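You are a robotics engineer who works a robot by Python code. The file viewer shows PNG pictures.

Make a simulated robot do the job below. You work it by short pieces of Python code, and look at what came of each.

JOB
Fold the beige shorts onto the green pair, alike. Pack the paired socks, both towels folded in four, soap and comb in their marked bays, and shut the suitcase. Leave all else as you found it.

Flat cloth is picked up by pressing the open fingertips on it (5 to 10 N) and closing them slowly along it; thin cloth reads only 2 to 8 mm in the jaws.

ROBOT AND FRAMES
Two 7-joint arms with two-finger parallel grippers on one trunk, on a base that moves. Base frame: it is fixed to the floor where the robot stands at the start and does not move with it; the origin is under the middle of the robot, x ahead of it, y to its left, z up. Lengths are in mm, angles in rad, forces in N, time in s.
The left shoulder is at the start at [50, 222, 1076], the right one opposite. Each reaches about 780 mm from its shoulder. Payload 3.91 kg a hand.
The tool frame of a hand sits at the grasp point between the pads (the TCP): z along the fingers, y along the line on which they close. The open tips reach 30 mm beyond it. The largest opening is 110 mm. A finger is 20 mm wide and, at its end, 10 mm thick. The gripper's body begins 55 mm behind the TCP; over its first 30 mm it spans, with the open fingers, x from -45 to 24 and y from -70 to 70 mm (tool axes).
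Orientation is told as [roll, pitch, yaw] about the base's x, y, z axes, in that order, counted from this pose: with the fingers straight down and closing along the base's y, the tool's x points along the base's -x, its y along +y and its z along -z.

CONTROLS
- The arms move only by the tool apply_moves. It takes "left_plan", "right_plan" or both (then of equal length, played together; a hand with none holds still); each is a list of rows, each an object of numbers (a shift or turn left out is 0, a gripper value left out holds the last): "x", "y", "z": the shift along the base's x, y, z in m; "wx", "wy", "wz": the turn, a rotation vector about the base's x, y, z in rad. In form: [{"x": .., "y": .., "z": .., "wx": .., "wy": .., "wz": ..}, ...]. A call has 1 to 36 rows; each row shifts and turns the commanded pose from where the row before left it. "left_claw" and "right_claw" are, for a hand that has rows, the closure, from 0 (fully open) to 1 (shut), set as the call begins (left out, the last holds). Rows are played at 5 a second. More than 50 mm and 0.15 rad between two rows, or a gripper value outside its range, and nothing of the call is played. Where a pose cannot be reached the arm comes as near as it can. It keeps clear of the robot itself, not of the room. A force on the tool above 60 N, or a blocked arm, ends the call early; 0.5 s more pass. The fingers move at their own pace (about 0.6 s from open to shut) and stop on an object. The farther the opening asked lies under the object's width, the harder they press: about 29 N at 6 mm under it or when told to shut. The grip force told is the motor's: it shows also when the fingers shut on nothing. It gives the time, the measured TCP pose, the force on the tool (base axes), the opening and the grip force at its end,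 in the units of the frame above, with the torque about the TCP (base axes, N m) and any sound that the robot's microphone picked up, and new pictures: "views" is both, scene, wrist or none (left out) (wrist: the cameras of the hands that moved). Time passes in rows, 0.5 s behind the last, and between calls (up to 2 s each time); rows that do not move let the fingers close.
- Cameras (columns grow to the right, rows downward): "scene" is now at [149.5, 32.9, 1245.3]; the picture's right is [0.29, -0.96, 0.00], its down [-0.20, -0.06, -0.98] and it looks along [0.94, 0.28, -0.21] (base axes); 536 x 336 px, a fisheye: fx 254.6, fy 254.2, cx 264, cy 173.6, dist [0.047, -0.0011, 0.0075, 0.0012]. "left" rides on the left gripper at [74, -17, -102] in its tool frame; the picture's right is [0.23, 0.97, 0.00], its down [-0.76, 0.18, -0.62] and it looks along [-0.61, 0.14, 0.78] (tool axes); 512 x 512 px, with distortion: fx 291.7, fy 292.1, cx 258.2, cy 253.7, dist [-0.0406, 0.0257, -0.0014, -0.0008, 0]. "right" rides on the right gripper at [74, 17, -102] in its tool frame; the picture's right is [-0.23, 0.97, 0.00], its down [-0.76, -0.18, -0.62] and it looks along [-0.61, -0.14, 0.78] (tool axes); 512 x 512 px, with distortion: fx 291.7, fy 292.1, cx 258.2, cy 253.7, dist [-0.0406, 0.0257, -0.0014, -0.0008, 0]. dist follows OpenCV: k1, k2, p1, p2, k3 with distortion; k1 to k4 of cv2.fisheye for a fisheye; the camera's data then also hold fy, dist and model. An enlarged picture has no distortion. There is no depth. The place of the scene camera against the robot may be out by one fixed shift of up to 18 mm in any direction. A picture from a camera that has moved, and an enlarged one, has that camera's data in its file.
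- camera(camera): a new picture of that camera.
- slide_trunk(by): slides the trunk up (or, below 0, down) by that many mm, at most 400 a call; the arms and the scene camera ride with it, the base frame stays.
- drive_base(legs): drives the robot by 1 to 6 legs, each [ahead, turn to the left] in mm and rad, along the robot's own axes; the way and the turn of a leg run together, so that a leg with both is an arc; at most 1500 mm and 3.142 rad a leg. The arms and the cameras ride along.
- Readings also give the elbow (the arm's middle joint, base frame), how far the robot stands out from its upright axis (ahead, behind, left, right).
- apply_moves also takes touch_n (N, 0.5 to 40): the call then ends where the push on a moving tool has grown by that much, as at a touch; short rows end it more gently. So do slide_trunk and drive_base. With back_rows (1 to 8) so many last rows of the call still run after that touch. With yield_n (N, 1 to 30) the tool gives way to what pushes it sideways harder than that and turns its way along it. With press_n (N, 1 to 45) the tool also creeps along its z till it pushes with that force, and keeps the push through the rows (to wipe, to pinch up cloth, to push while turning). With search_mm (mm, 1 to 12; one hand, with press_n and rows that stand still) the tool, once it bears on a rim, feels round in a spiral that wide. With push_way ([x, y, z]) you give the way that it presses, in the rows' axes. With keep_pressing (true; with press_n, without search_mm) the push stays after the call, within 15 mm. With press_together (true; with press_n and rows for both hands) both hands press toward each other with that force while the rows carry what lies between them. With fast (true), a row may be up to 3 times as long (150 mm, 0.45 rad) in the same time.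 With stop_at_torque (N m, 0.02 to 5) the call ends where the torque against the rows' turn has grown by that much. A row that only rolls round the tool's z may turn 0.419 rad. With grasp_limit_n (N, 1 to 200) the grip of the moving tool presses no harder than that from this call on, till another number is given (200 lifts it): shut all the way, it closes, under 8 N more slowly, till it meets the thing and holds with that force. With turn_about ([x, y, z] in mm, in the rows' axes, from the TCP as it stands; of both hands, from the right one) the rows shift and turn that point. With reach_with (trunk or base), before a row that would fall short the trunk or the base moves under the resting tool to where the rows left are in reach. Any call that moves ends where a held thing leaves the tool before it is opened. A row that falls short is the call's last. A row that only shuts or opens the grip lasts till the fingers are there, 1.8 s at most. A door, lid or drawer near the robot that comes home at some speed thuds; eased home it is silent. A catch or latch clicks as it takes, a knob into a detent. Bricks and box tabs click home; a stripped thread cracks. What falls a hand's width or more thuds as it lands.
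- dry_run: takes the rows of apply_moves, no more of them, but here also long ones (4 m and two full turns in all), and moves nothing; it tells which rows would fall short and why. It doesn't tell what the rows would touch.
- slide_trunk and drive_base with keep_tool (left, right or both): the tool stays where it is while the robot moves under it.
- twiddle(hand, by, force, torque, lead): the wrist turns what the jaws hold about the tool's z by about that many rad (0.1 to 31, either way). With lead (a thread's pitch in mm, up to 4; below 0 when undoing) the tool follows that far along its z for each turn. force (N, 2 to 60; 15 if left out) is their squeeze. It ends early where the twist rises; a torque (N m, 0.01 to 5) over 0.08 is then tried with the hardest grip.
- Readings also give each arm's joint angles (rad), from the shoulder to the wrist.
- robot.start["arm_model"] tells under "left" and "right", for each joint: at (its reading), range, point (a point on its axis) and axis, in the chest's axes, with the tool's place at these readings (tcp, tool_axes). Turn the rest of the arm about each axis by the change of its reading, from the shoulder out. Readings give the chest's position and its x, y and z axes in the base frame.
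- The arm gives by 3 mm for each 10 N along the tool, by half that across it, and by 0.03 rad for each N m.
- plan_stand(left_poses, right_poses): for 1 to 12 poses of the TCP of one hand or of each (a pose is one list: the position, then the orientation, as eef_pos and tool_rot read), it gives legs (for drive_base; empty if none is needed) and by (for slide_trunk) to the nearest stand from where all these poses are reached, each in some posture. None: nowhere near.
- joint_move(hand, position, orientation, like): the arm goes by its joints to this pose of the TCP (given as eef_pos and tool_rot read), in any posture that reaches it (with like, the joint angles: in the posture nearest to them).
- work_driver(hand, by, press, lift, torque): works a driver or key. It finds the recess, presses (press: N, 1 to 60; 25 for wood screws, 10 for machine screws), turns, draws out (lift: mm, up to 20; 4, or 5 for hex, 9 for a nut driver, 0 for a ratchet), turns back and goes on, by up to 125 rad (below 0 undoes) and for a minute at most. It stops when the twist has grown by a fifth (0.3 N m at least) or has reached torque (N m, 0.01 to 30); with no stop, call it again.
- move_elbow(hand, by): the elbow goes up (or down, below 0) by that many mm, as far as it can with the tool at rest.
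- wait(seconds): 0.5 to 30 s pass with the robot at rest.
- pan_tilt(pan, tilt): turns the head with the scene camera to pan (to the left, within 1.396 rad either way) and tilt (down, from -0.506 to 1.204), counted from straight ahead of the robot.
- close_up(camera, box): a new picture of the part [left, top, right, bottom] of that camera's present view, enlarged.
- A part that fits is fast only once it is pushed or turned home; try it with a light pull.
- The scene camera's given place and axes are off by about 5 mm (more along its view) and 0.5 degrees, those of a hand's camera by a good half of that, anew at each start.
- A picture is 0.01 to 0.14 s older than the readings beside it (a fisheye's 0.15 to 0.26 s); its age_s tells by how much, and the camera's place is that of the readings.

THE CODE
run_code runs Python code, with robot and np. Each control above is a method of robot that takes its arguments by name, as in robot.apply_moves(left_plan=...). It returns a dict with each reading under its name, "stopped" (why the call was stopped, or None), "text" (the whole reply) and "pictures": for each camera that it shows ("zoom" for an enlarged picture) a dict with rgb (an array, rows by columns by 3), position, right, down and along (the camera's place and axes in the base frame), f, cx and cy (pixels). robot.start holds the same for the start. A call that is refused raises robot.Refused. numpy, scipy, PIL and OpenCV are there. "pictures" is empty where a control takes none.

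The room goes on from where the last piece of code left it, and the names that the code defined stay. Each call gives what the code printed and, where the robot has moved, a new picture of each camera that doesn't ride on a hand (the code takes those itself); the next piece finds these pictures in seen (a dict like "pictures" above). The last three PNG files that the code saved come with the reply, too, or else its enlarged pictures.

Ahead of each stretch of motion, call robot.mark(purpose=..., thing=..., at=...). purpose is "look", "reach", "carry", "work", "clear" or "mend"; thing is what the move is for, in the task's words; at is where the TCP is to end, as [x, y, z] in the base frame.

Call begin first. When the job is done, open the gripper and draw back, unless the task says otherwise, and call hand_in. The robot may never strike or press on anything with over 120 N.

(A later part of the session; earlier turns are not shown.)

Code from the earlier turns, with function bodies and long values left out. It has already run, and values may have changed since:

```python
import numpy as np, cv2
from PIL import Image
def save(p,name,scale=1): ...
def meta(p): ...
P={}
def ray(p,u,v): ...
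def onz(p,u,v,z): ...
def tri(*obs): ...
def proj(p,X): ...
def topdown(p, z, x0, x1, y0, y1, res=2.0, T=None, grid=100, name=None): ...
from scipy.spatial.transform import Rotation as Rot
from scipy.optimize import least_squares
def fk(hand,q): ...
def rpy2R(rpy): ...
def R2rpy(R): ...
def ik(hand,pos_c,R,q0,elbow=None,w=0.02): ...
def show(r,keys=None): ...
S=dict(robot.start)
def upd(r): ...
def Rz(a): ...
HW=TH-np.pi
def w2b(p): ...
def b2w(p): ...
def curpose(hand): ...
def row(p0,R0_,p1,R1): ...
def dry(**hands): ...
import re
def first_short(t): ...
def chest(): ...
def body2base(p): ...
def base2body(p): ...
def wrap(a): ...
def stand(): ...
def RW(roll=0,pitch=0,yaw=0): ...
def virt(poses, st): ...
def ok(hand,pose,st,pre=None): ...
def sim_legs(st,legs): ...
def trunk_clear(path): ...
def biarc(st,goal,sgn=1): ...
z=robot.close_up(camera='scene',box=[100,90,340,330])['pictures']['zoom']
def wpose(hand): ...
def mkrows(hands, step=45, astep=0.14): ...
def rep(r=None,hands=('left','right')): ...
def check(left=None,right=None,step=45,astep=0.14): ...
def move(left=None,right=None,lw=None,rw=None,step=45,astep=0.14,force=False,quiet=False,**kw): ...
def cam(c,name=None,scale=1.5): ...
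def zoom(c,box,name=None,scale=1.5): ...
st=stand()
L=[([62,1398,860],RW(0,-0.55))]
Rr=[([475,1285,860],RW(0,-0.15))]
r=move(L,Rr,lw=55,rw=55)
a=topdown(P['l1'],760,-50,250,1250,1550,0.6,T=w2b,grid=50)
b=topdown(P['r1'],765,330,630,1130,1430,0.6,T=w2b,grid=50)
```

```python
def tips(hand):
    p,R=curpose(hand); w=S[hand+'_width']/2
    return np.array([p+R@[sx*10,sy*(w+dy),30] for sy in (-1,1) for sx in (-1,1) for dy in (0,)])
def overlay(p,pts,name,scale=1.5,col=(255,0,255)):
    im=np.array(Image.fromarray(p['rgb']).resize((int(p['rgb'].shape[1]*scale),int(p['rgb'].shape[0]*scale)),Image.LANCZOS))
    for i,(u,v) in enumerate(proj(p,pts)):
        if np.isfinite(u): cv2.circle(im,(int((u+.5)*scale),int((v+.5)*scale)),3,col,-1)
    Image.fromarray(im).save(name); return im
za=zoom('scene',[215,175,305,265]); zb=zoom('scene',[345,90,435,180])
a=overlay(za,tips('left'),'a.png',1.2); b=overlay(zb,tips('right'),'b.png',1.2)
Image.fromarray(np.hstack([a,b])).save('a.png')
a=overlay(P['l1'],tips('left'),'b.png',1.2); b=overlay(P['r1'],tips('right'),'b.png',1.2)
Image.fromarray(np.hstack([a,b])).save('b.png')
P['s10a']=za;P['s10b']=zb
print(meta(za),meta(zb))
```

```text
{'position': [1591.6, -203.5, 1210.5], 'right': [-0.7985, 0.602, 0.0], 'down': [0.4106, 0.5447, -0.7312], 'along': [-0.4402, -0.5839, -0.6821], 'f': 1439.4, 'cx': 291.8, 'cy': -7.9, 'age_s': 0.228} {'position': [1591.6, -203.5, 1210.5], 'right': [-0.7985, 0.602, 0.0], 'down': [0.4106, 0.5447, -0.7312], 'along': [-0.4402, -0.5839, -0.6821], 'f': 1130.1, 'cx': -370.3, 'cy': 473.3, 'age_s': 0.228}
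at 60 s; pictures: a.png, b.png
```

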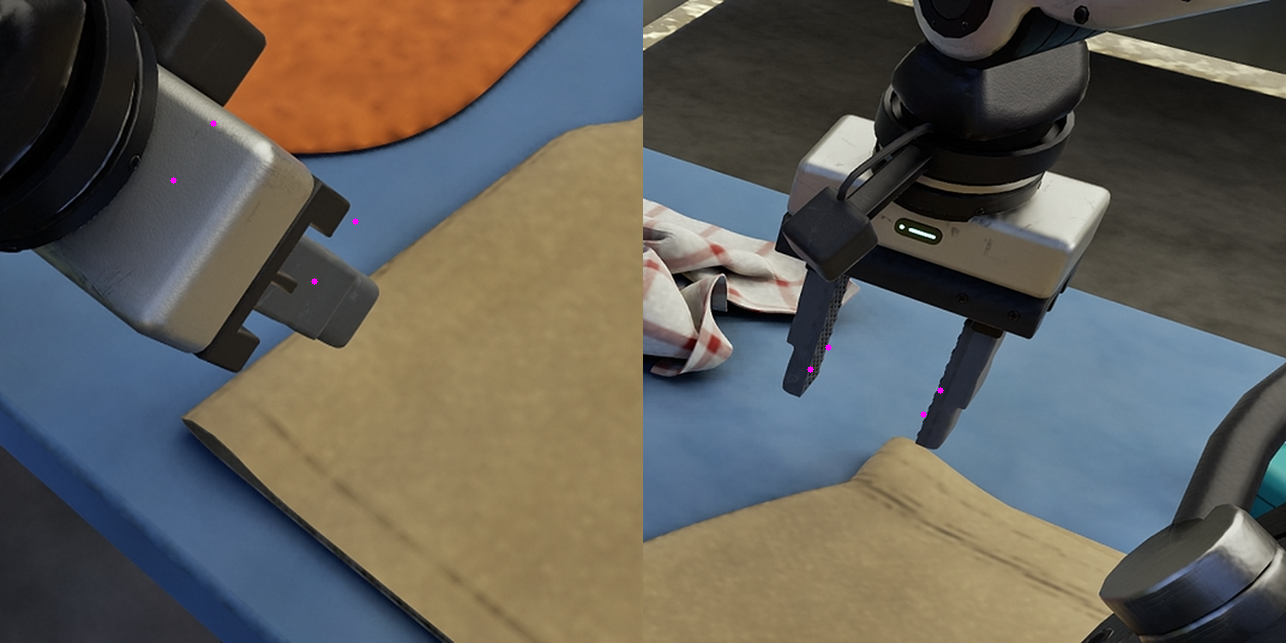

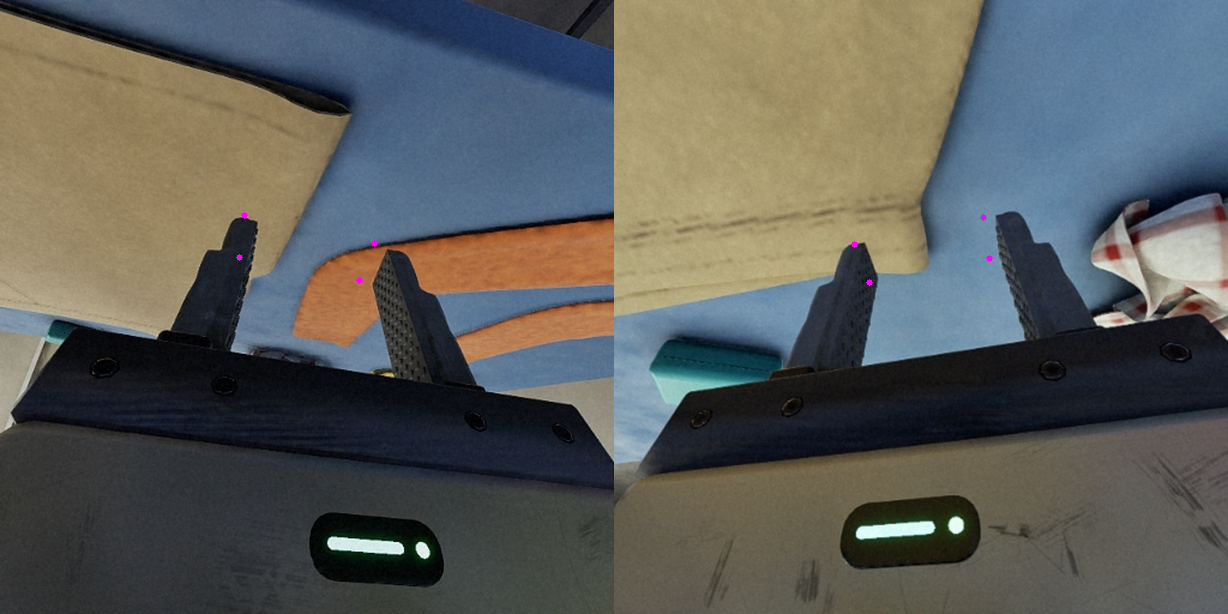

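```python
CAL={'scene':np.zeros(9),'left':np.zeros(6),'right':np.zeros(6)}
def fix(p,c,h,cal=None):
    v=(cal or CAL)[c]; A=np.array([p['right'],p['down'],p['along']],float).T
    q=dict(p); A2=A@Rot.from_rotvec(v[3:6]).as_matrix()
    pos=np.array(p['position'],float)+A@v[:3]
    if c=='scene': pos=pos+Rz(h)@v[6:9]
    q['position']=pos;q['right'],q['down'],q['along']=A2.T; return q
hn=chest()[1]
HP={'s1z1':0,'s1z0':0,'s6z2':0.192,'s9z':1.301+HW,'s10a':hn,'s10b':hn}
def o(n,u,v,s=1): return (n,(u+.5)/s-.5,(v+.5)/s-.5)
feat={'hemL':[o('l1',440,141,1.5),o('s10a',183,420,1.2),o('s9z',118,378,1.6),o('s6z2',69,434,1.6),o('s1z1',413,151)],
 'waistL':[o('r1',391,339,1.5),o('s10b',897-643,437,1.2),o('s6z2',530,484,1.6),o('s1z1',481,219)],
 'crotch':[o('s9z',488,357,1.6),o('s6z2',263,544,1.6),o('s1z1',321,209)],
 'hemiL':[o('s9z',339,489,1.6),o('s6z2',69,522,1.6),o('s1z1',303,178)],
 'hemiR':[o('s9z',402,522,1.6),o('s6z2',69,546,1.6),o('s1z1',270,186)],
 'hemR':[o('s9z',720,674,1.6),o('s6z2',69,662,1.6)],
 'tabFL':[o('s9z',276,23,1.6),o('s6z2',607,357,1.6),o('s1z0',485,236)]}
def tp(hand,x,y,z=30):
    p,R=curpose(hand); return p+R@[x,y,z]
w=27.5
known=[(tp('left',-9,-w-8,29),o('s10a',378,290,1.2)),(tp('left',9,-w-8,29),o('s10a',345,347,1.2)),
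 (tp('right',10,w),o('s10b',802-643,396,1.2)),(tp('right',-10,w),o('s10b',818-643,375,1.2)),(tp('right',10,-w),o('s10b',917-643,444,1.2)),
 (tp('left',10,-w),o('l1',256,221,1.2)),(tp('left',10,w),o('l1',388,250,1.2)),(tp('left',-10,w),o('l1',373,284,1.2)),
 (tp('right',10,-w),o('r1',865-614,243,1.2)),(tp('right',-10,-w),o('r1',877-614,279,1.2)),(tp('right',10,w),o('r1',997-614,214,1.2))]
names=list(feat)
X0=np.array([tri(*[(P[n],u,v) for n,u,v in feat[k]])[0] for k in names])
def resid(v):
    cal={'scene':v[:9],'left':v[9:15],'right':v[15:21]}; X=v[21:].reshape(-1,3); out=[]
    def e(Xp,ob):
        n,u,vv=ob; c='left' if n[0]=='l' else 'right' if n[0]=='r' else 'scene'
        q=fix(P[n],c,HP.get(n,0),cal); o_,d=ray(q,u,vv); D=Xp-o_; L=D@d
        return (D-L*d)/(0.5+L/700)
    for k,Xp in zip(names,X):
        for ob in feat[k]: out+=list(e(Xp,ob))
    for Xp,ob in known: out+=list(e(Xp,ob))
    out+=list(v[:3]/5)+list(v[3:6]/0.008)+list(v[6:9]/12)+list(v[9:12]/3)+list(v[12:15]/0.006)+list(v[15:18]/3)+list(v[18:21]/0.006)
    return np.array(out)
s=least_squares(resid,np.concatenate([np.zeros(21),X0.ravel()]))
print(np.round(s.x[:21],3),s.cost); print(dict(zip(names,np.round(b2w(s.x[21:].reshape(-1,3)),1).tolist())))
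print(np.round(np.linalg.norm(s.fun[:-21].reshape(-1,3),axis=1),1))
CAL={'scene':s.x[:9],'left':s.x[9:15],'right':s.x[15:21]}
```

```text
[-1.2630e+00 -2.3060e+00  1.3540e+00  5.0000e-03  7.0000e-03  5.0000e-03
  4.1060e+00 -1.2610e+00  1.0263e+01 -4.8880e+00 -2.4440e+00  7.6100e-01
  1.0000e-03 -4.0000e-03  2.0000e-03 -4.2810e+00  5.0700e-01  2.0040e+00
 -0.0000e+00 -4.0000e-03 -1.0000e-03] 19.407216001631745
{'hemL': [44.8, 1400.7, 785.6], 'waistL': [518.7, 1273.1, 796.9], 'crotch': [229.8, 1083.0, 781.5], 'hemiL': [42.4, 1118.3, 783.2], 'hemiR': [40.5, 1048.3, 783.7], 'hemR': [40.3, 767.8, 786.5], 'tabFL': [772.4, 1894.7, 776.7]}
[0.7 1.4 0.6 0.4 1.3 1.1 0.4 1.  2.2 0.  0.3 0.3 0.3 0.8 0.9 0.2 0.7 0.4
 0.7 1.3 0.3 0.9 0.5 0.5 1.4 1.  0.8 0.7 0.7 1.2 1.6 0.6 1.5 0.4]
at 60 s; pictures: none, as the robot has not moved
```

```python
def cam(c,name=None,scale=1.5):
    p=fix(robot.camera(camera=c)['pictures'][c],c,chest()[1])
    if name: save(p,name,scale)
    return p
def zoom(c,box,name=None,scale=1.5):
    p=fix(robot.close_up(camera=c,box=[int(b) for b in box])['pictures']['zoom'],c,chest()[1])
    if name: save(p,name,scale)
    return p
def td(p,z,x0,x1,y0,y1,res=1,grid=50,name=None): return topdown(p,z,x0,x1,y0,y1,res,T=w2b,grid=grid,name=name)
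def wz(p,u,v,z,s=1): return np.round(b2w(onz(p,(u+.5)/s-.5,(v+.5)/s-.5,z)),1)
l=cam('left'); rr=cam('right')
a=td(l,782,-20,220,1250,1490,0.5); b=td(rr,785,360,600,1150,1390,0.5)
Image.fromarray(np.hstack([a,b])).save('t0.png')
td(fix(P['s9z'],'scene',HP['s9z']),782,-50,700,650,1650,1,name='t1.png');
```

```text
at 60 s; pictures: t0.png, t1.png
```

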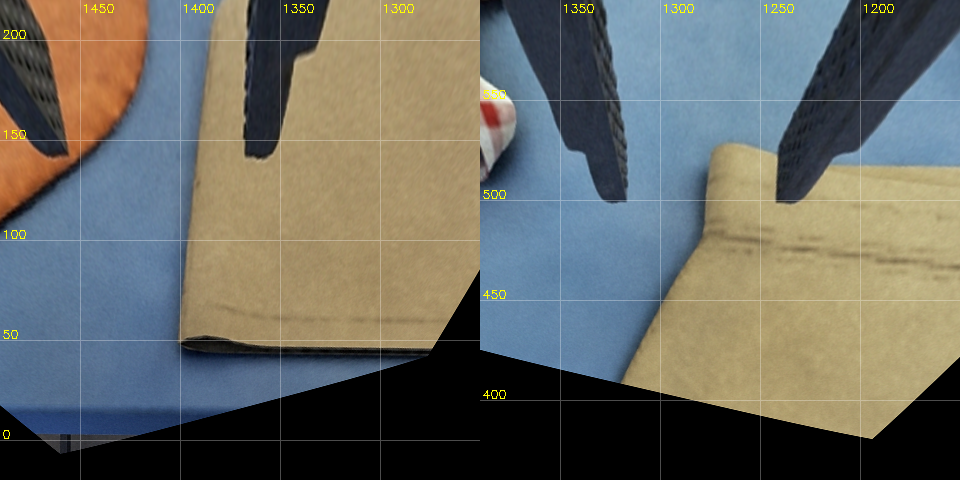

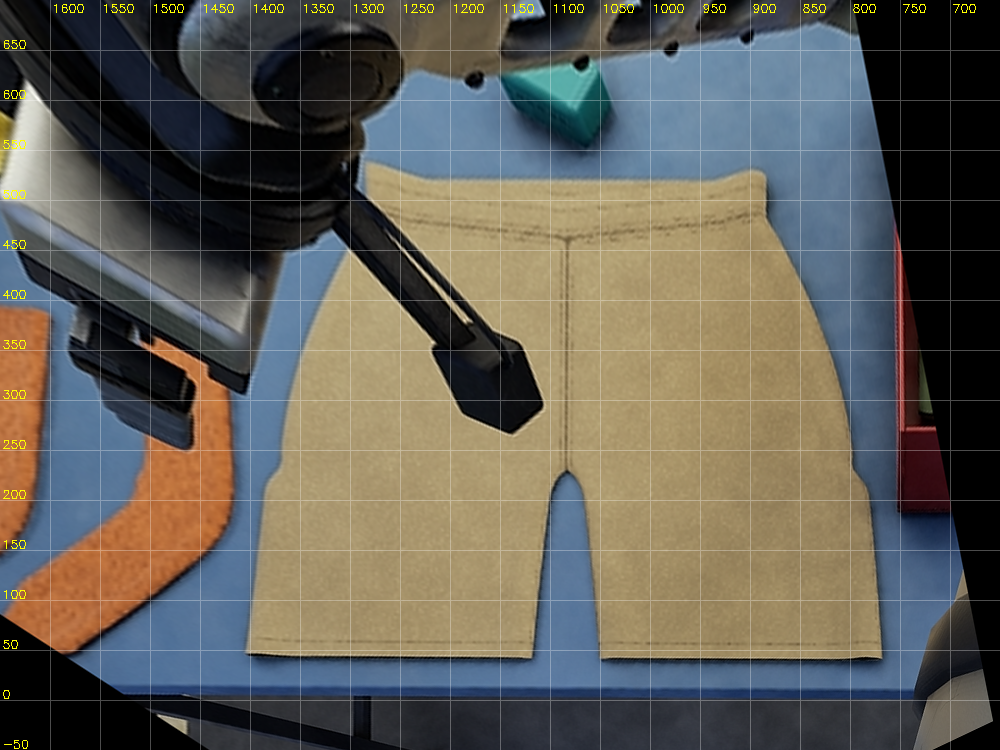

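```python
r=move([([61,1369,820],RW(0,-0.55))],[([499,1258,820],RW(0,-0.15))],lw=50,rw=50,step=25)
Z=dict(x=0.,y=0.,z=0.)
r=upd(robot.apply_moves(left_plan=[Z]*6,right_plan=[Z]*6,press_n=7,push_way=[0,0,-1])); rep(r)
l=cam('left','l.png'); rr=cam('right','r.png')
```

```text
> left joints allow a turn about the tool's z of: [3.142, -0.349]
  > right joints allow a turn about the tool's z of: [2.094, -3.84]
left W [  61.3 1367.9  821.8] rpy [ 0.   -0.55 -0.01] F [-5.7  0.5 -0.8] w 50.2 g 0.0 elb [-322. 1339.  944.] q [ 0.95 -0.34 -1.39  1.31  0.92 -1.2  -0.06]
right W [ 498.8 1258.1  819.5] rpy [-0.01 -0.15 -0.  ] F [ 0.4  0.3 -3.8] w 49.9 g 0.0 elb [ 295. 1089. 1162.] q [ 0.5   1.87 -1.29  1.27  1.99 -0.87  0.94]
stand [-216.732 1063.985    1.576 1099.9  ]
  > left joints allow a turn about the tool's z of: [3.142, -0.349]
  > right joints allow a turn about the tool's z of: [2.094, -3.84]
left W [  60.4 1367.9  812.9] rpy [-0.01 -0.56 -0.  ] F [-5.8  1.7  7.6] w 50.2 g 0.1 elb [-324. 1336.  940.] q [ 0.93 -0.34 -1.4   1.29  0.92 -1.18 -0.07]
right W [ 499.  1258.3  813.5] rpy [-0.01 -0.16 -0.01] F [0.1 0.1 7.5] w 49.9 g 0.1 elb [ 297. 1092. 1157.] q [ 0.49  1.84 -1.29  1.25  1.98 -0.87  0.95]
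stand [-218.145 1063.556    1.576 1100.   ]
at 63 s; pictures: scene, l.png, r.png
```

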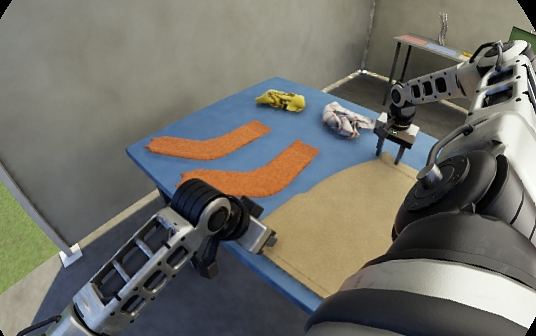

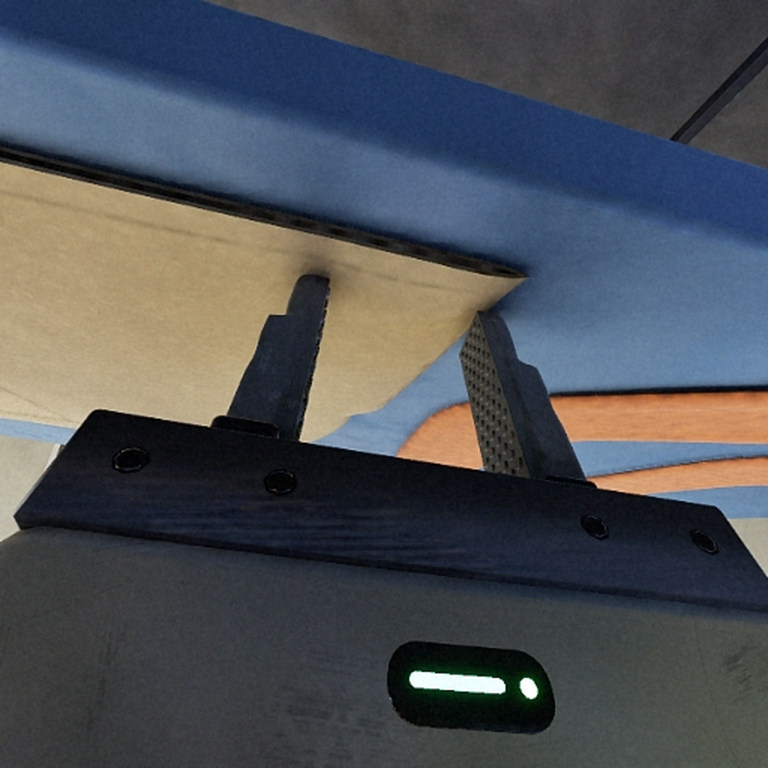

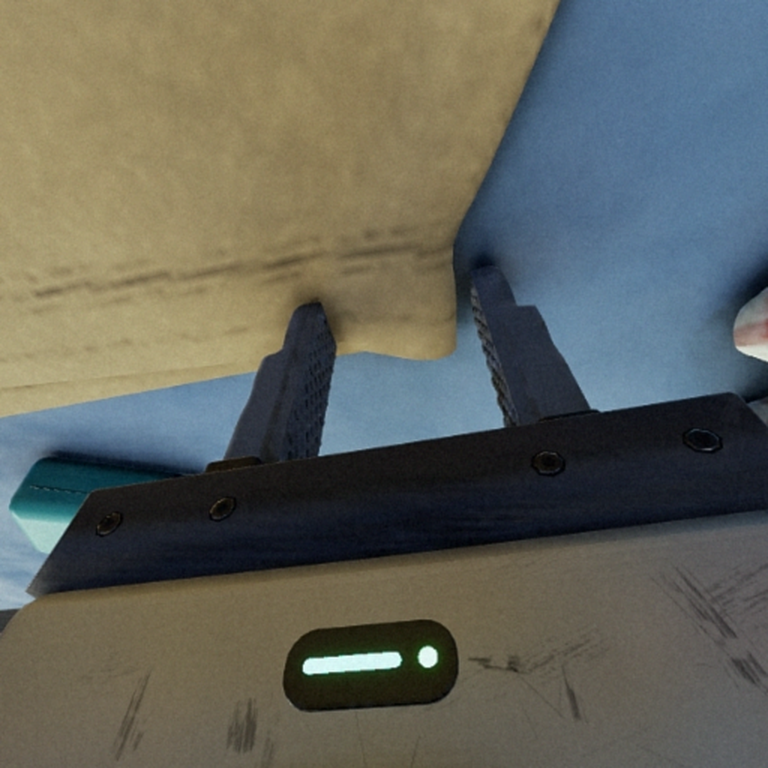

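```python
r=upd(robot.apply_moves(left_plan=[Z]*8,right_plan=[Z]*8,left_claw=1,right_claw=1,press_n=7,push_way=[0,0,-1],grasp_limit_n=29)); rep(r)
l=cam('left','l.png'); rr=cam('right','r.png')
```

```text
> left joints allow a turn about the tool's z of: [3.142, -0.349]
  > right joints allow a turn about the tool's z of: [2.094, -3.84]
left W [  61.5 1366.9  813.3] rpy [-0.01 -0.56 -0.01] F [-6.9  0.4  7.5] w 4.3 g 29.4 elb [-323. 1336.  939.] q [ 0.93 -0.34 -1.4   1.29  0.93 -1.18 -0.08]
right W [ 499.8 1257.   813.8] rpy [ 0.   -0.15 -0.01] F [ 0.4 -0.8  6.9] w 4.7 g 29.1 elb [ 297. 1091. 1158.] q [ 0.5   1.85 -1.31  1.25  2.   -0.86  0.93]
stand [-218.185 1063.36     1.576 1099.9  ]
at 67 s; pictures: scene, l.png, r.png
```

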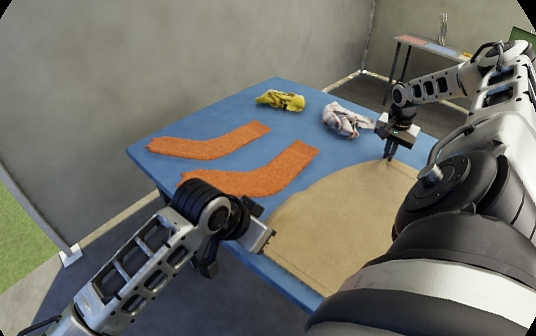

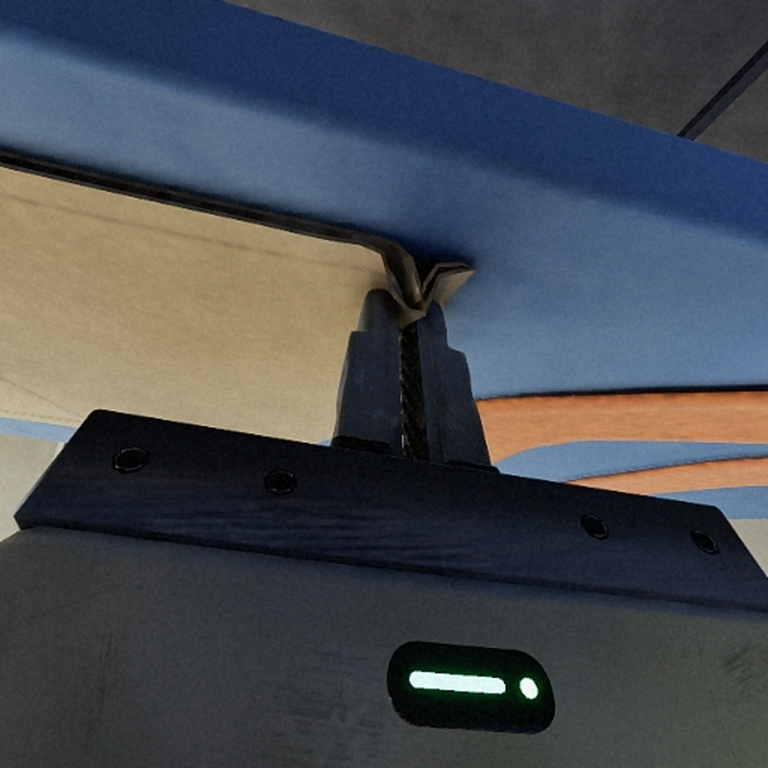

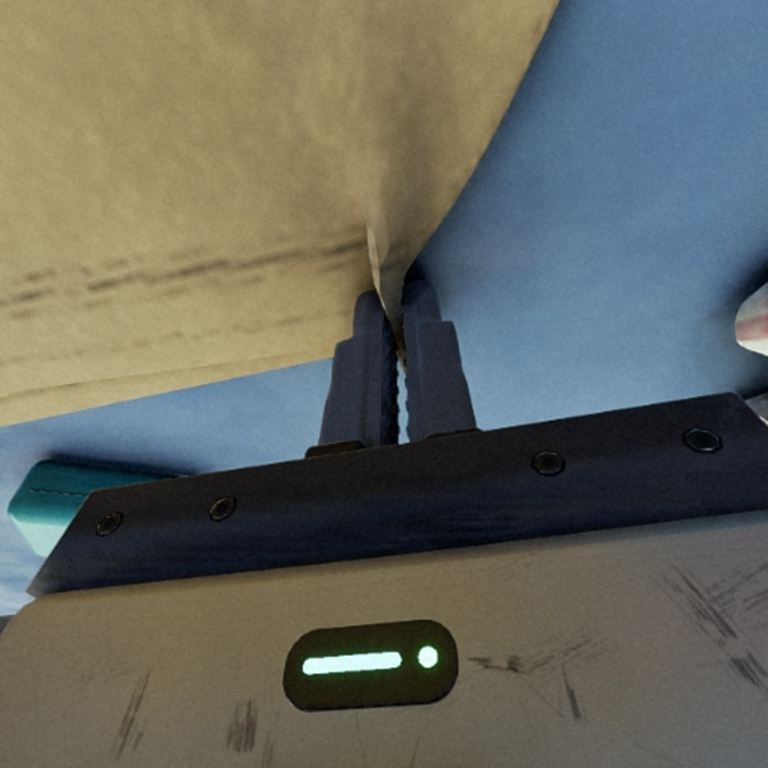

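```python
TZ=779
def T(x,y,z,roll=0,pitch=0,yaw=0):
    # pose from the fingertip's middle in W, z above the table
    Rw=rpy2R([roll,pitch,yaw]); return (np.array([x,y,TZ+z],float)-Rw@[0,0,30],Rz(HW)@Rw)
def tipw(hand):
    p,R=curpose(hand); t=b2w(p+R@[0,0,30]); t[2]-=TZ; return np.round(t,1)
print(tipw('left'),tipw('right'))
C=1105
A_L=[T(77,C+250,60,0,-0.56),T(77,C+205,145,0.1,-0.58)]; A_R=[T(503,C+146,35,0,-0.15),T(503,C+118,85,0.1,-0.2)]
B_L=[T(77,C+100,215,0.2,-0.58),T(77,C-10,230,0.3,-0.58)]; B_R=[T(503,C+58,125,0.25,-0.2),T(503,C-6,135,0.4,-0.25)]
C_L=[T(77,C-120,205,0.4,-0.58),T(77,C-205,135,0.5,-0.58),T(77,C-245,60,0.5,-0.58),T(77,C-258,25,0.5,-0.58)]
C_R=[T(503,C-70,118,0.5,-0.25),T(503,C-118,80,0.6,-0.2),T(503,C-140,42,0.6,-0.15),T(503,C-148,22,0.6,-0.15)]
s0=stand()
for d1,d2 in [(220,250),(230,270),(210,240)]:
    s1=(s0[0],s0[1]-d1,s0[2],s0[3]); s2=(s0[0],s0[1]-d1-d2,s0[2],s0[3])
    L=virt(A_L,s0)+virt(A_L[-1:]+B_L,s1)+virt(B_L[-1:]+C_L,s2); Rr=virt(A_R,s0)+virt(A_R[-1:]+B_R,s1)+virt(B_R[-1:]+C_R,s2)
    print(d1,d2,dry(left=L,right=Rr)[:600])
```

```text
[  77.4 1366.5    8.9] [ 504.4 1257.     5.2]
220 250 left hand would fall short: row 3, 6, 8, 9, 10 (row 3: joint 2 at its end (1 is at the shoulder); short by 7.0 mm and 0.0 rad; no clear posture reaches the last pose from here; it does with the base -100.0 mm ahead and 0.0 to the left; it does with the tool turned by [0.209, 0.052, -0.14] rad about the base axes; with reach_with the robot looks for a place from which the rows are in reach)
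230 270 left hand would fall short: row 3, 6, 7, 9, 10 (row 3: joint 2 at its end (1 is at the shoulder); short by 17.0 mm and 0.0 rad; no clear posture reaches the last pose from here; it does with the base -100.0 mm ahead and 0.0 to the left; it does with the tool turned by [0.209, 0.052, -0.14] rad about the base axes; with reach_with the robot looks for a place from which the rows are in reach)
right hand would fall short: row 6 (row 6: the arm is stretched; short by 20.0 mm and 0.0 rad; another posture of the arm reaches the last pose; with reach_with the robot looks for a place from which the ro
210 240 left hand would fall short: row 5, 8, 9, 10 (row 5: joint 2 at its end (1 is at the shoulder); short by 7.0 mm and 0.0 rad; no clear posture reaches the last pose from here; it does with the base -100.0 mm ahead and 0.0 to the left; it does with the tool turned by [0.07, 0.175, -0.175] rad about the base axes; with reach_with the robot looks for a place from which the rows are in reach)
at 67 s; pictures: scene
```

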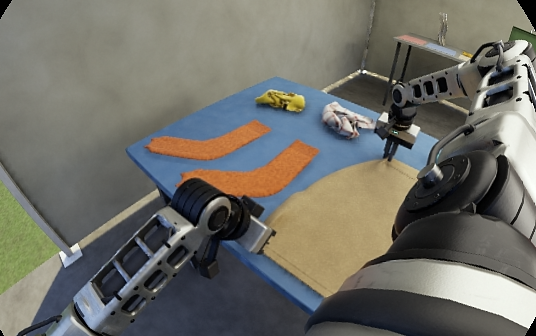

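```python
for pl,rl in [(-0.7,0.45),(-0.75,0.4)]:
    A_L=[T(77,C+250,60,0,-0.6),T(77,C+205,145,0.1,pl)]
    B_L=[T(77,C+100,215,0.15,pl),T(77,C-5,230,0.2,pl)]
    C_L=[T(77,C-120,205,0.3,pl),T(77,C-205,135,rl,pl),T(77,C-245,60,rl,pl),T(77,C-258,25,rl,pl)]
    for d1,d2 in [(230,260),(240,270)]:
        s1=(s0[0],s0[1]-d1,s0[2],s0[3]); s2=(s0[0],s0[1]-d1-d2,s0[2],s0[3])
        B_R=[T(503,C+58,125,0.25,-0.25),T(503,C-6,135,0.5,-0.3)]
        L=virt(A_L,s0)+virt(A_L[-1:]+B_L,s1)+virt(B_L[-1:]+C_L,s2); Rr=virt(A_R,s0)+virt(A_R[-1:]+B_R,s1)+virt(B_R[-1:]+C_R,s2)
        print(pl,rl,d1,d2,dry(left=L,right=Rr)[:200])
```

```text
-0.7 0.45 230 260 left hand would fall short: row 6 (row 6: joint 2 at its end (1 is at the shoulder); short by 18.0 mm and 0.0 rad; another posture of the arm reaches the last pose; with reach_with the robot looks for
-0.7 0.45 240 270 left hand would fall short: row 6 (row 6: joint 2 at its end (1 is at the shoulder); short by 38.0 mm and 0.0 rad; another posture of the arm reaches the last pose; with reach_with the robot looks for
-0.75 0.4 230 260 left hand would fall short: row 6 (row 6: joint 2 at its end (1 is at the shoulder); short by 5.0 mm and 0.0 rad; another posture of the arm reaches the last pose; with reach_with the robot looks for 
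-0.75 0.4 240 270 left hand would fall short: row 6 (row 6: joint 2 at its end (1 is at the shoulder); short by 23.0 mm and 0.0 rad; another posture of the arm reaches the last pose; with reach_with the robot looks for
at 67 s; pictures: scene
```

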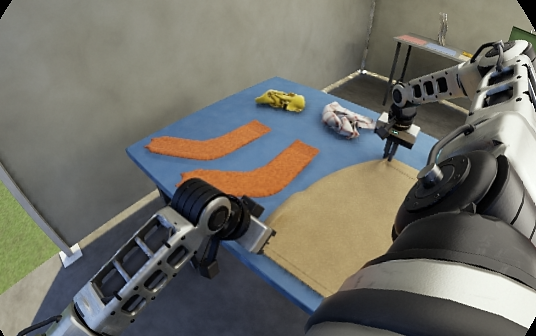

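```python
pl,rl=-0.72,0.42
A_L=[T(77,C+250,60,0,-0.6),T(77,C+205,145,0.1,pl)]
B_L=[T(77,C+100,215,0.15,pl),T(77,C-25,228,0.2,pl)]
B_R=[T(503,C+58,125,0.25,-0.25),T(503,C-15,135,0.5,-0.3)]
C_L=[T(77,C-120,205,0.3,pl),T(77,C-205,135,rl,pl),T(77,C-245,60,rl,pl),T(77,C-258,25,rl,pl)]
d1,d2=240,250
s1=(s0[0],s0[1]-d1,s0[2],s0[3]); s2=(s0[0],s0[1]-d1-d2,s0[2],s0[3])
L=virt(A_L,s0)+virt(A_L[-1:]+B_L,s1)+virt(B_L[-1:]+C_L,s2); Rr=virt(A_R,s0)+virt(A_R[-1:]+B_R,s1)+virt(B_R[-1:]+C_R,s2)
t=dry(left=L,right=Rr); print(t[:300])
robot.mark(purpose='work',thing='beige shorts, left half onto right half',at=w2b(C_L[-1][0]).tolist())
r=move(A_L,A_R,step=25)
l=cam('left','l.png'); rr=cam('right','r.png')
```

```text
every row is in reach
  > left joints allow a turn about the tool's z of: [3.84, -0.175]
  > right joints allow a turn about the tool's z of: [2.618, -3.84]
left W [  57.4 1307.9  943.2] rpy [ 0.11 -0.71  0.  ] F [-4.7 -0.3 -0.7] w 4.0 g 28.9 elb [-318. 1349.  963.] q [ 1.03 -0.36 -1.31  1.72  0.77 -1.4   0.3 ]
right W [ 496.5 1221.1  886.6] rpy [ 0.09 -0.19  0.01] F [ 1.6  1.1 -4.6] w 4.7 g 28.9 elb [ 270. 1040. 1215.] q [ 0.62  2.12 -1.39  1.45  2.09 -0.81  0.82]
stand [-216.595 1064.161    1.576 1099.9  ]
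at 69 s; pictures: scene, l.png, r.png
```

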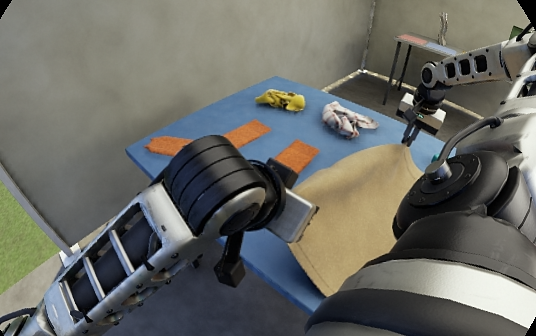

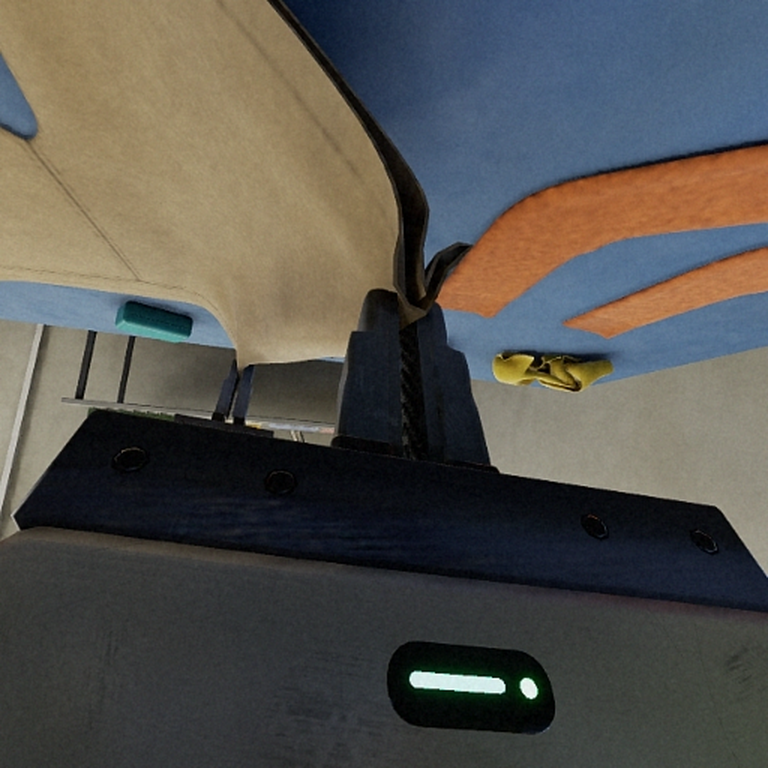

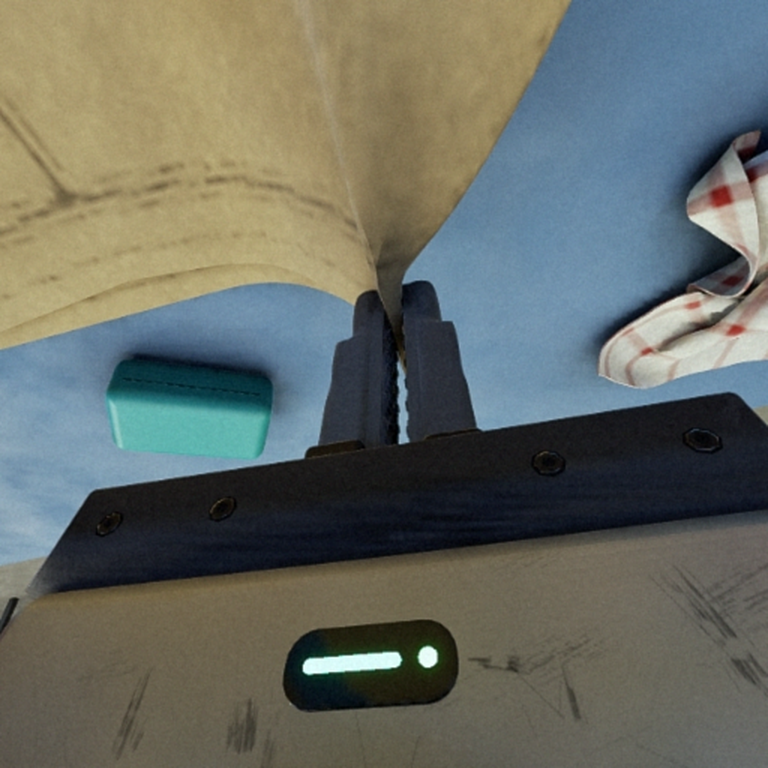

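```python
r=upd(robot.drive_base(legs=[[-240,0]],keep_tool='both')); rep(r)
r=move(B_L,B_R,step=25)
l=cam('left','l.png'); rr=cam('right','r.png')
```

```text
left W [  56.5 1308.2  942.3] rpy [ 0.11 -0.71  0.01] F [-4.2  1.  -1.4] w 4.0 g 28.8 elb [-303. 1131. 1037.] q [ 1.3  -0.42 -1.07  0.77  1.2  -1.11 -0.51]
right W [ 495.7 1222.   886.3] rpy [ 0.1  -0.2   0.01] F [ 0.8 -0.2 -4.6] w 4.7 g 28.6 elb [ 282.  977. 1046.] q [ 0.92  1.22 -0.53  0.75  1.01 -1.5   0.95]
stand [-215.223  823.523    1.578 1100.   ]
  > left joints allow a turn about the tool's z of: [3.665, -2.443]
  > right joints allow a turn about the tool's z of: [2.618, -3.84]
left W [  57.3 1073.5 1029.1] rpy [ 0.2  -0.72 -0.  ] F [-3.5  3.  -1.1] w 4.0 g 29.5 elb [-315. 1143. 1072.] q [ 1.45 -0.37 -1.27  1.71  1.   -1.37  0.51]
right W [ 494.  1074.8  939.2] rpy [ 0.5 -0.3 -0. ] F [ 1.8  2.8 -3.6] w 4.7 g 28.7 elb [ 270.  777. 1200.] q [ 0.81  2.13 -1.34  1.52  2.13 -0.61  0.77]
stand [-215.223  823.523    1.578 1099.3  ]
at 78 s; pictures: scene, l.png, r.png
```

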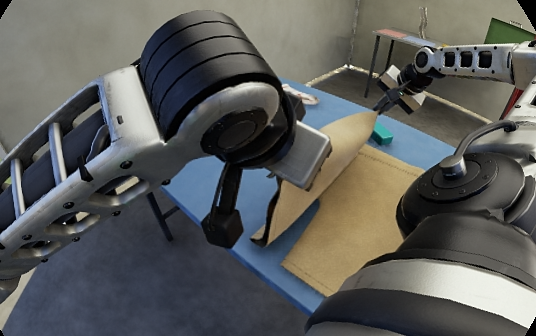

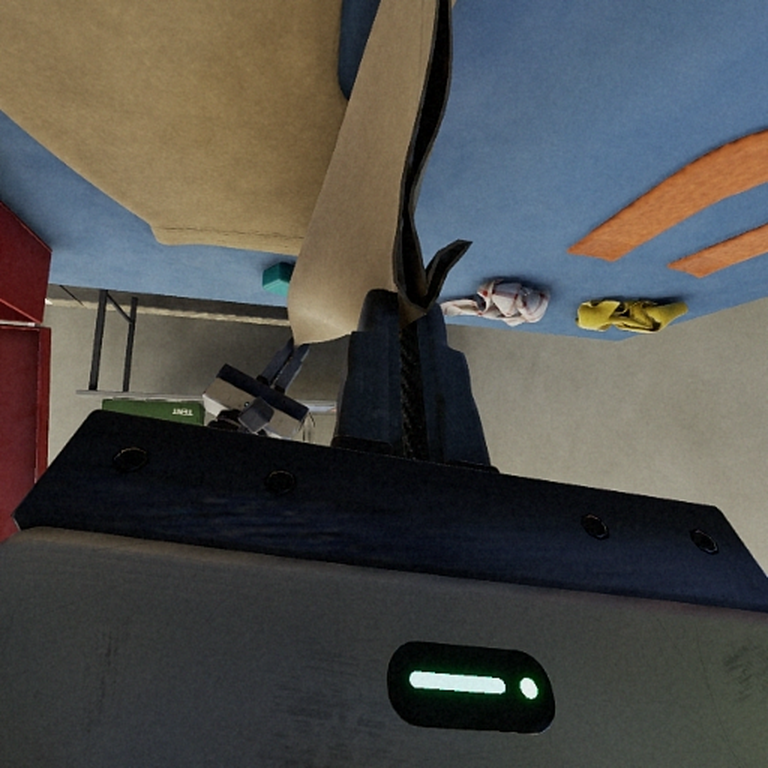

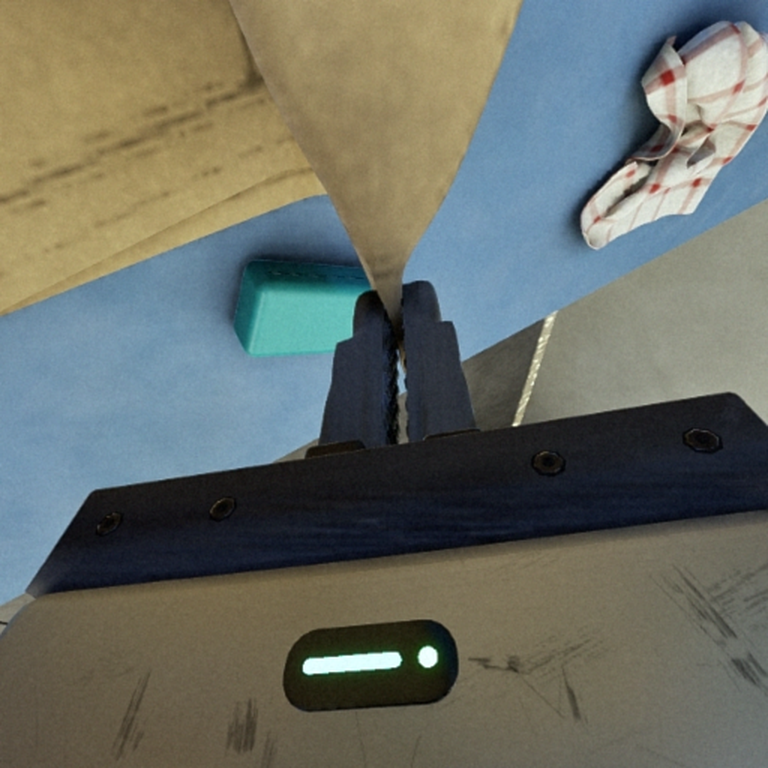

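```python
r=upd(robot.drive_base(legs=[[-250,0]],keep_tool='both')); rep(r)
r=move(C_L[:2],C_R[:2],step=25)
l=cam('left','l.png'); rr=cam('right','r.png'); s=cam('scene')
a=td(l,783,0,560,700,1200,1); b=td(rr,785,0,560,700,1200,1); c=td(s,783,0,560,700,1200,1)
Image.fromarray(np.hstack([a,b,c])).save('t0.png')
```

```text
left W [  58.3 1068.7 1028.7] rpy [ 0.2  -0.72 -0.01] F [-2.9  1.6  0.1] w 4.0 g 29.2 elb [-303.  885. 1095.] q [ 1.52 -0.41 -1.11  0.75  1.32 -1.12 -0.43]
right W [ 495.8 1069.   938.7] rpy [ 0.5 -0.3 -0. ] F [ 0.3  0.9 -5.2] w 4.7 g 28.7 elb [ 272.  752. 1054.] q [ 1.11  1.13 -0.57  0.68  1.05 -1.19  0.89]
stand [-213.819  569.413    1.575 1100.5  ]
  > left joints allow a turn about the tool's z of: [2.443, -1.222]
  > right joints allow a turn about the tool's z of: [2.443, -3.84]
left W [ 58.9 886.9 934.6] rpy [ 0.42 -0.72 -0.  ] F [-3.1  1.8  0.4] w 4.0 g 29.0 elb [-331.  888. 1028.] q [ 1.3  -0.3  -1.52  1.65  0.65 -1.24  0.57]
right W [498.6 970.1 883.7] rpy [ 0.6 -0.2  0. ] F [ 0.   2.7 -3.9] w 4.3 g 29.1 elb [ 306.  636. 1112.] q [ 0.22  1.64 -0.58  1.08  2.05 -0.7   0.82]
stand [-213.839  569.315    1.575 1100.2  ]
at 88 s; pictures: scene, l.png, r.png, t0.png
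```

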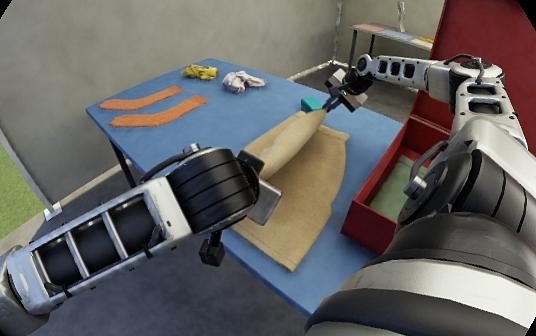

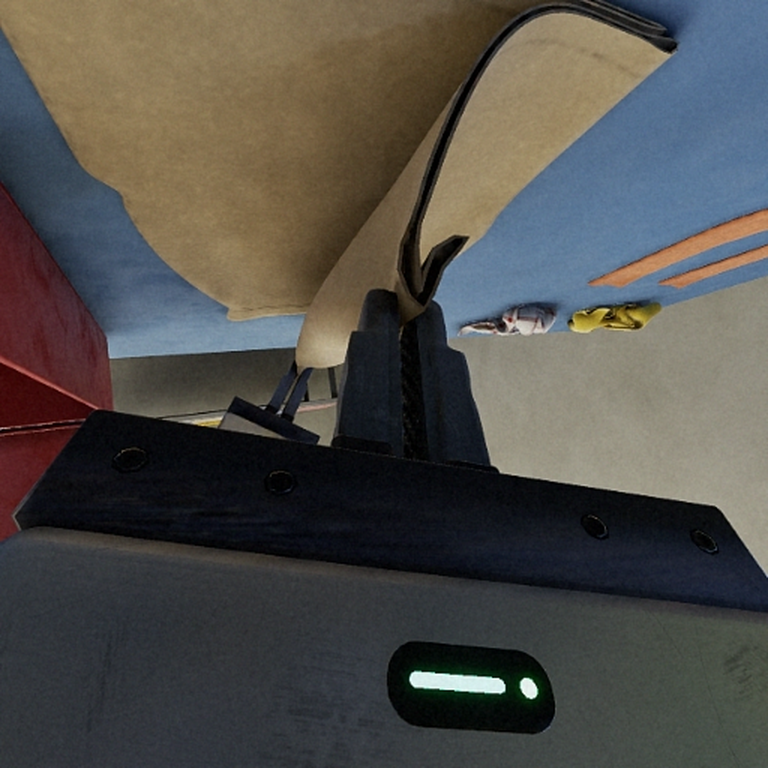

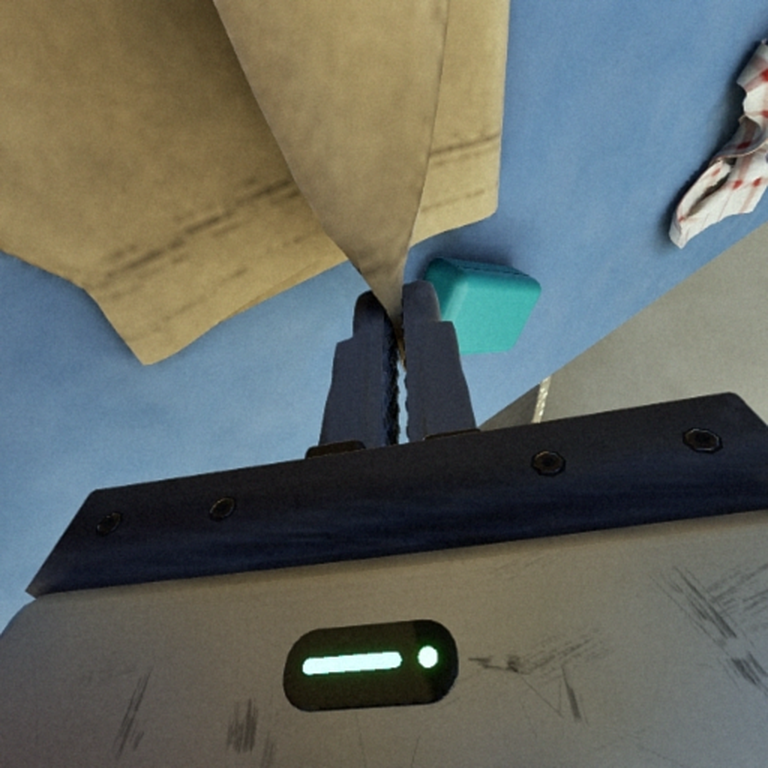

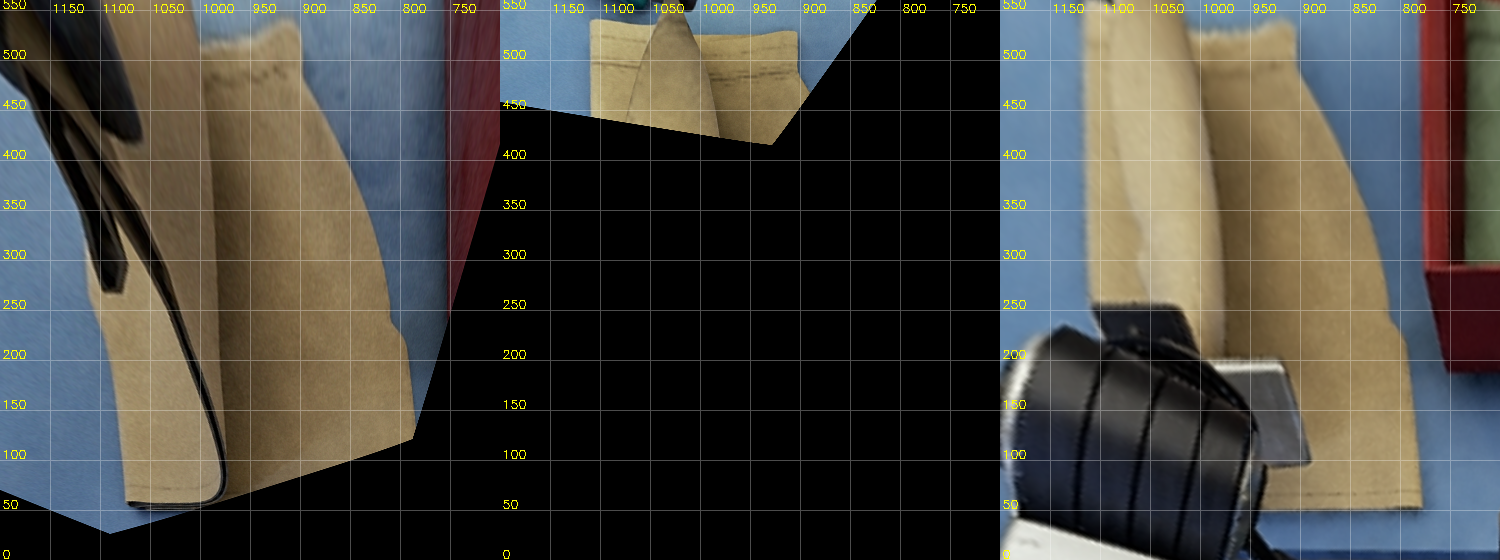

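```python
C2_L=[T(77,858,65,rl,pl),T(77,836,22,rl,pl)]; C2_R=[T(503,964,45,0.7,-0.15),T(503,953,25,0.7,-0.15)]
print(check(C2_L,C2_R,25))
r=move(C2_L,C2_R,step=25)
l=cam('left','l.png'); rr=cam('right','r.png'); s=zoom('scene',[190,90,390,290],'z0.png')
```

```text
every row is in reach
  > left joints allow a turn about the tool's z of: [4.014, -1.396]
  > right joints allow a turn about the tool's z of: [2.793, -3.316]
left W [ 59.1 824.2 821.7] rpy [ 0.43 -0.72  0.  ] F [-2.5  2.6  1.7] w 4.0 g 29.1 elb [-320.  858.  967.] q [ 1.08 -0.34 -1.8   1.64  0.35 -1.2   0.79]
right W [499.3 933.5 827.1] rpy [ 0.7  -0.15 -0.  ] F [ 0.9  2.4 -1.9] w 4.3 g 29.2 elb [ 306.  628. 1114.] q [ 0.31  1.66 -1.01  1.08  2.78 -0.48  0.26]
stand [-213.859  569.217    1.575 1100.3  ]
at 90 s; pictures: scene, l.png, r.png, z0.png
```

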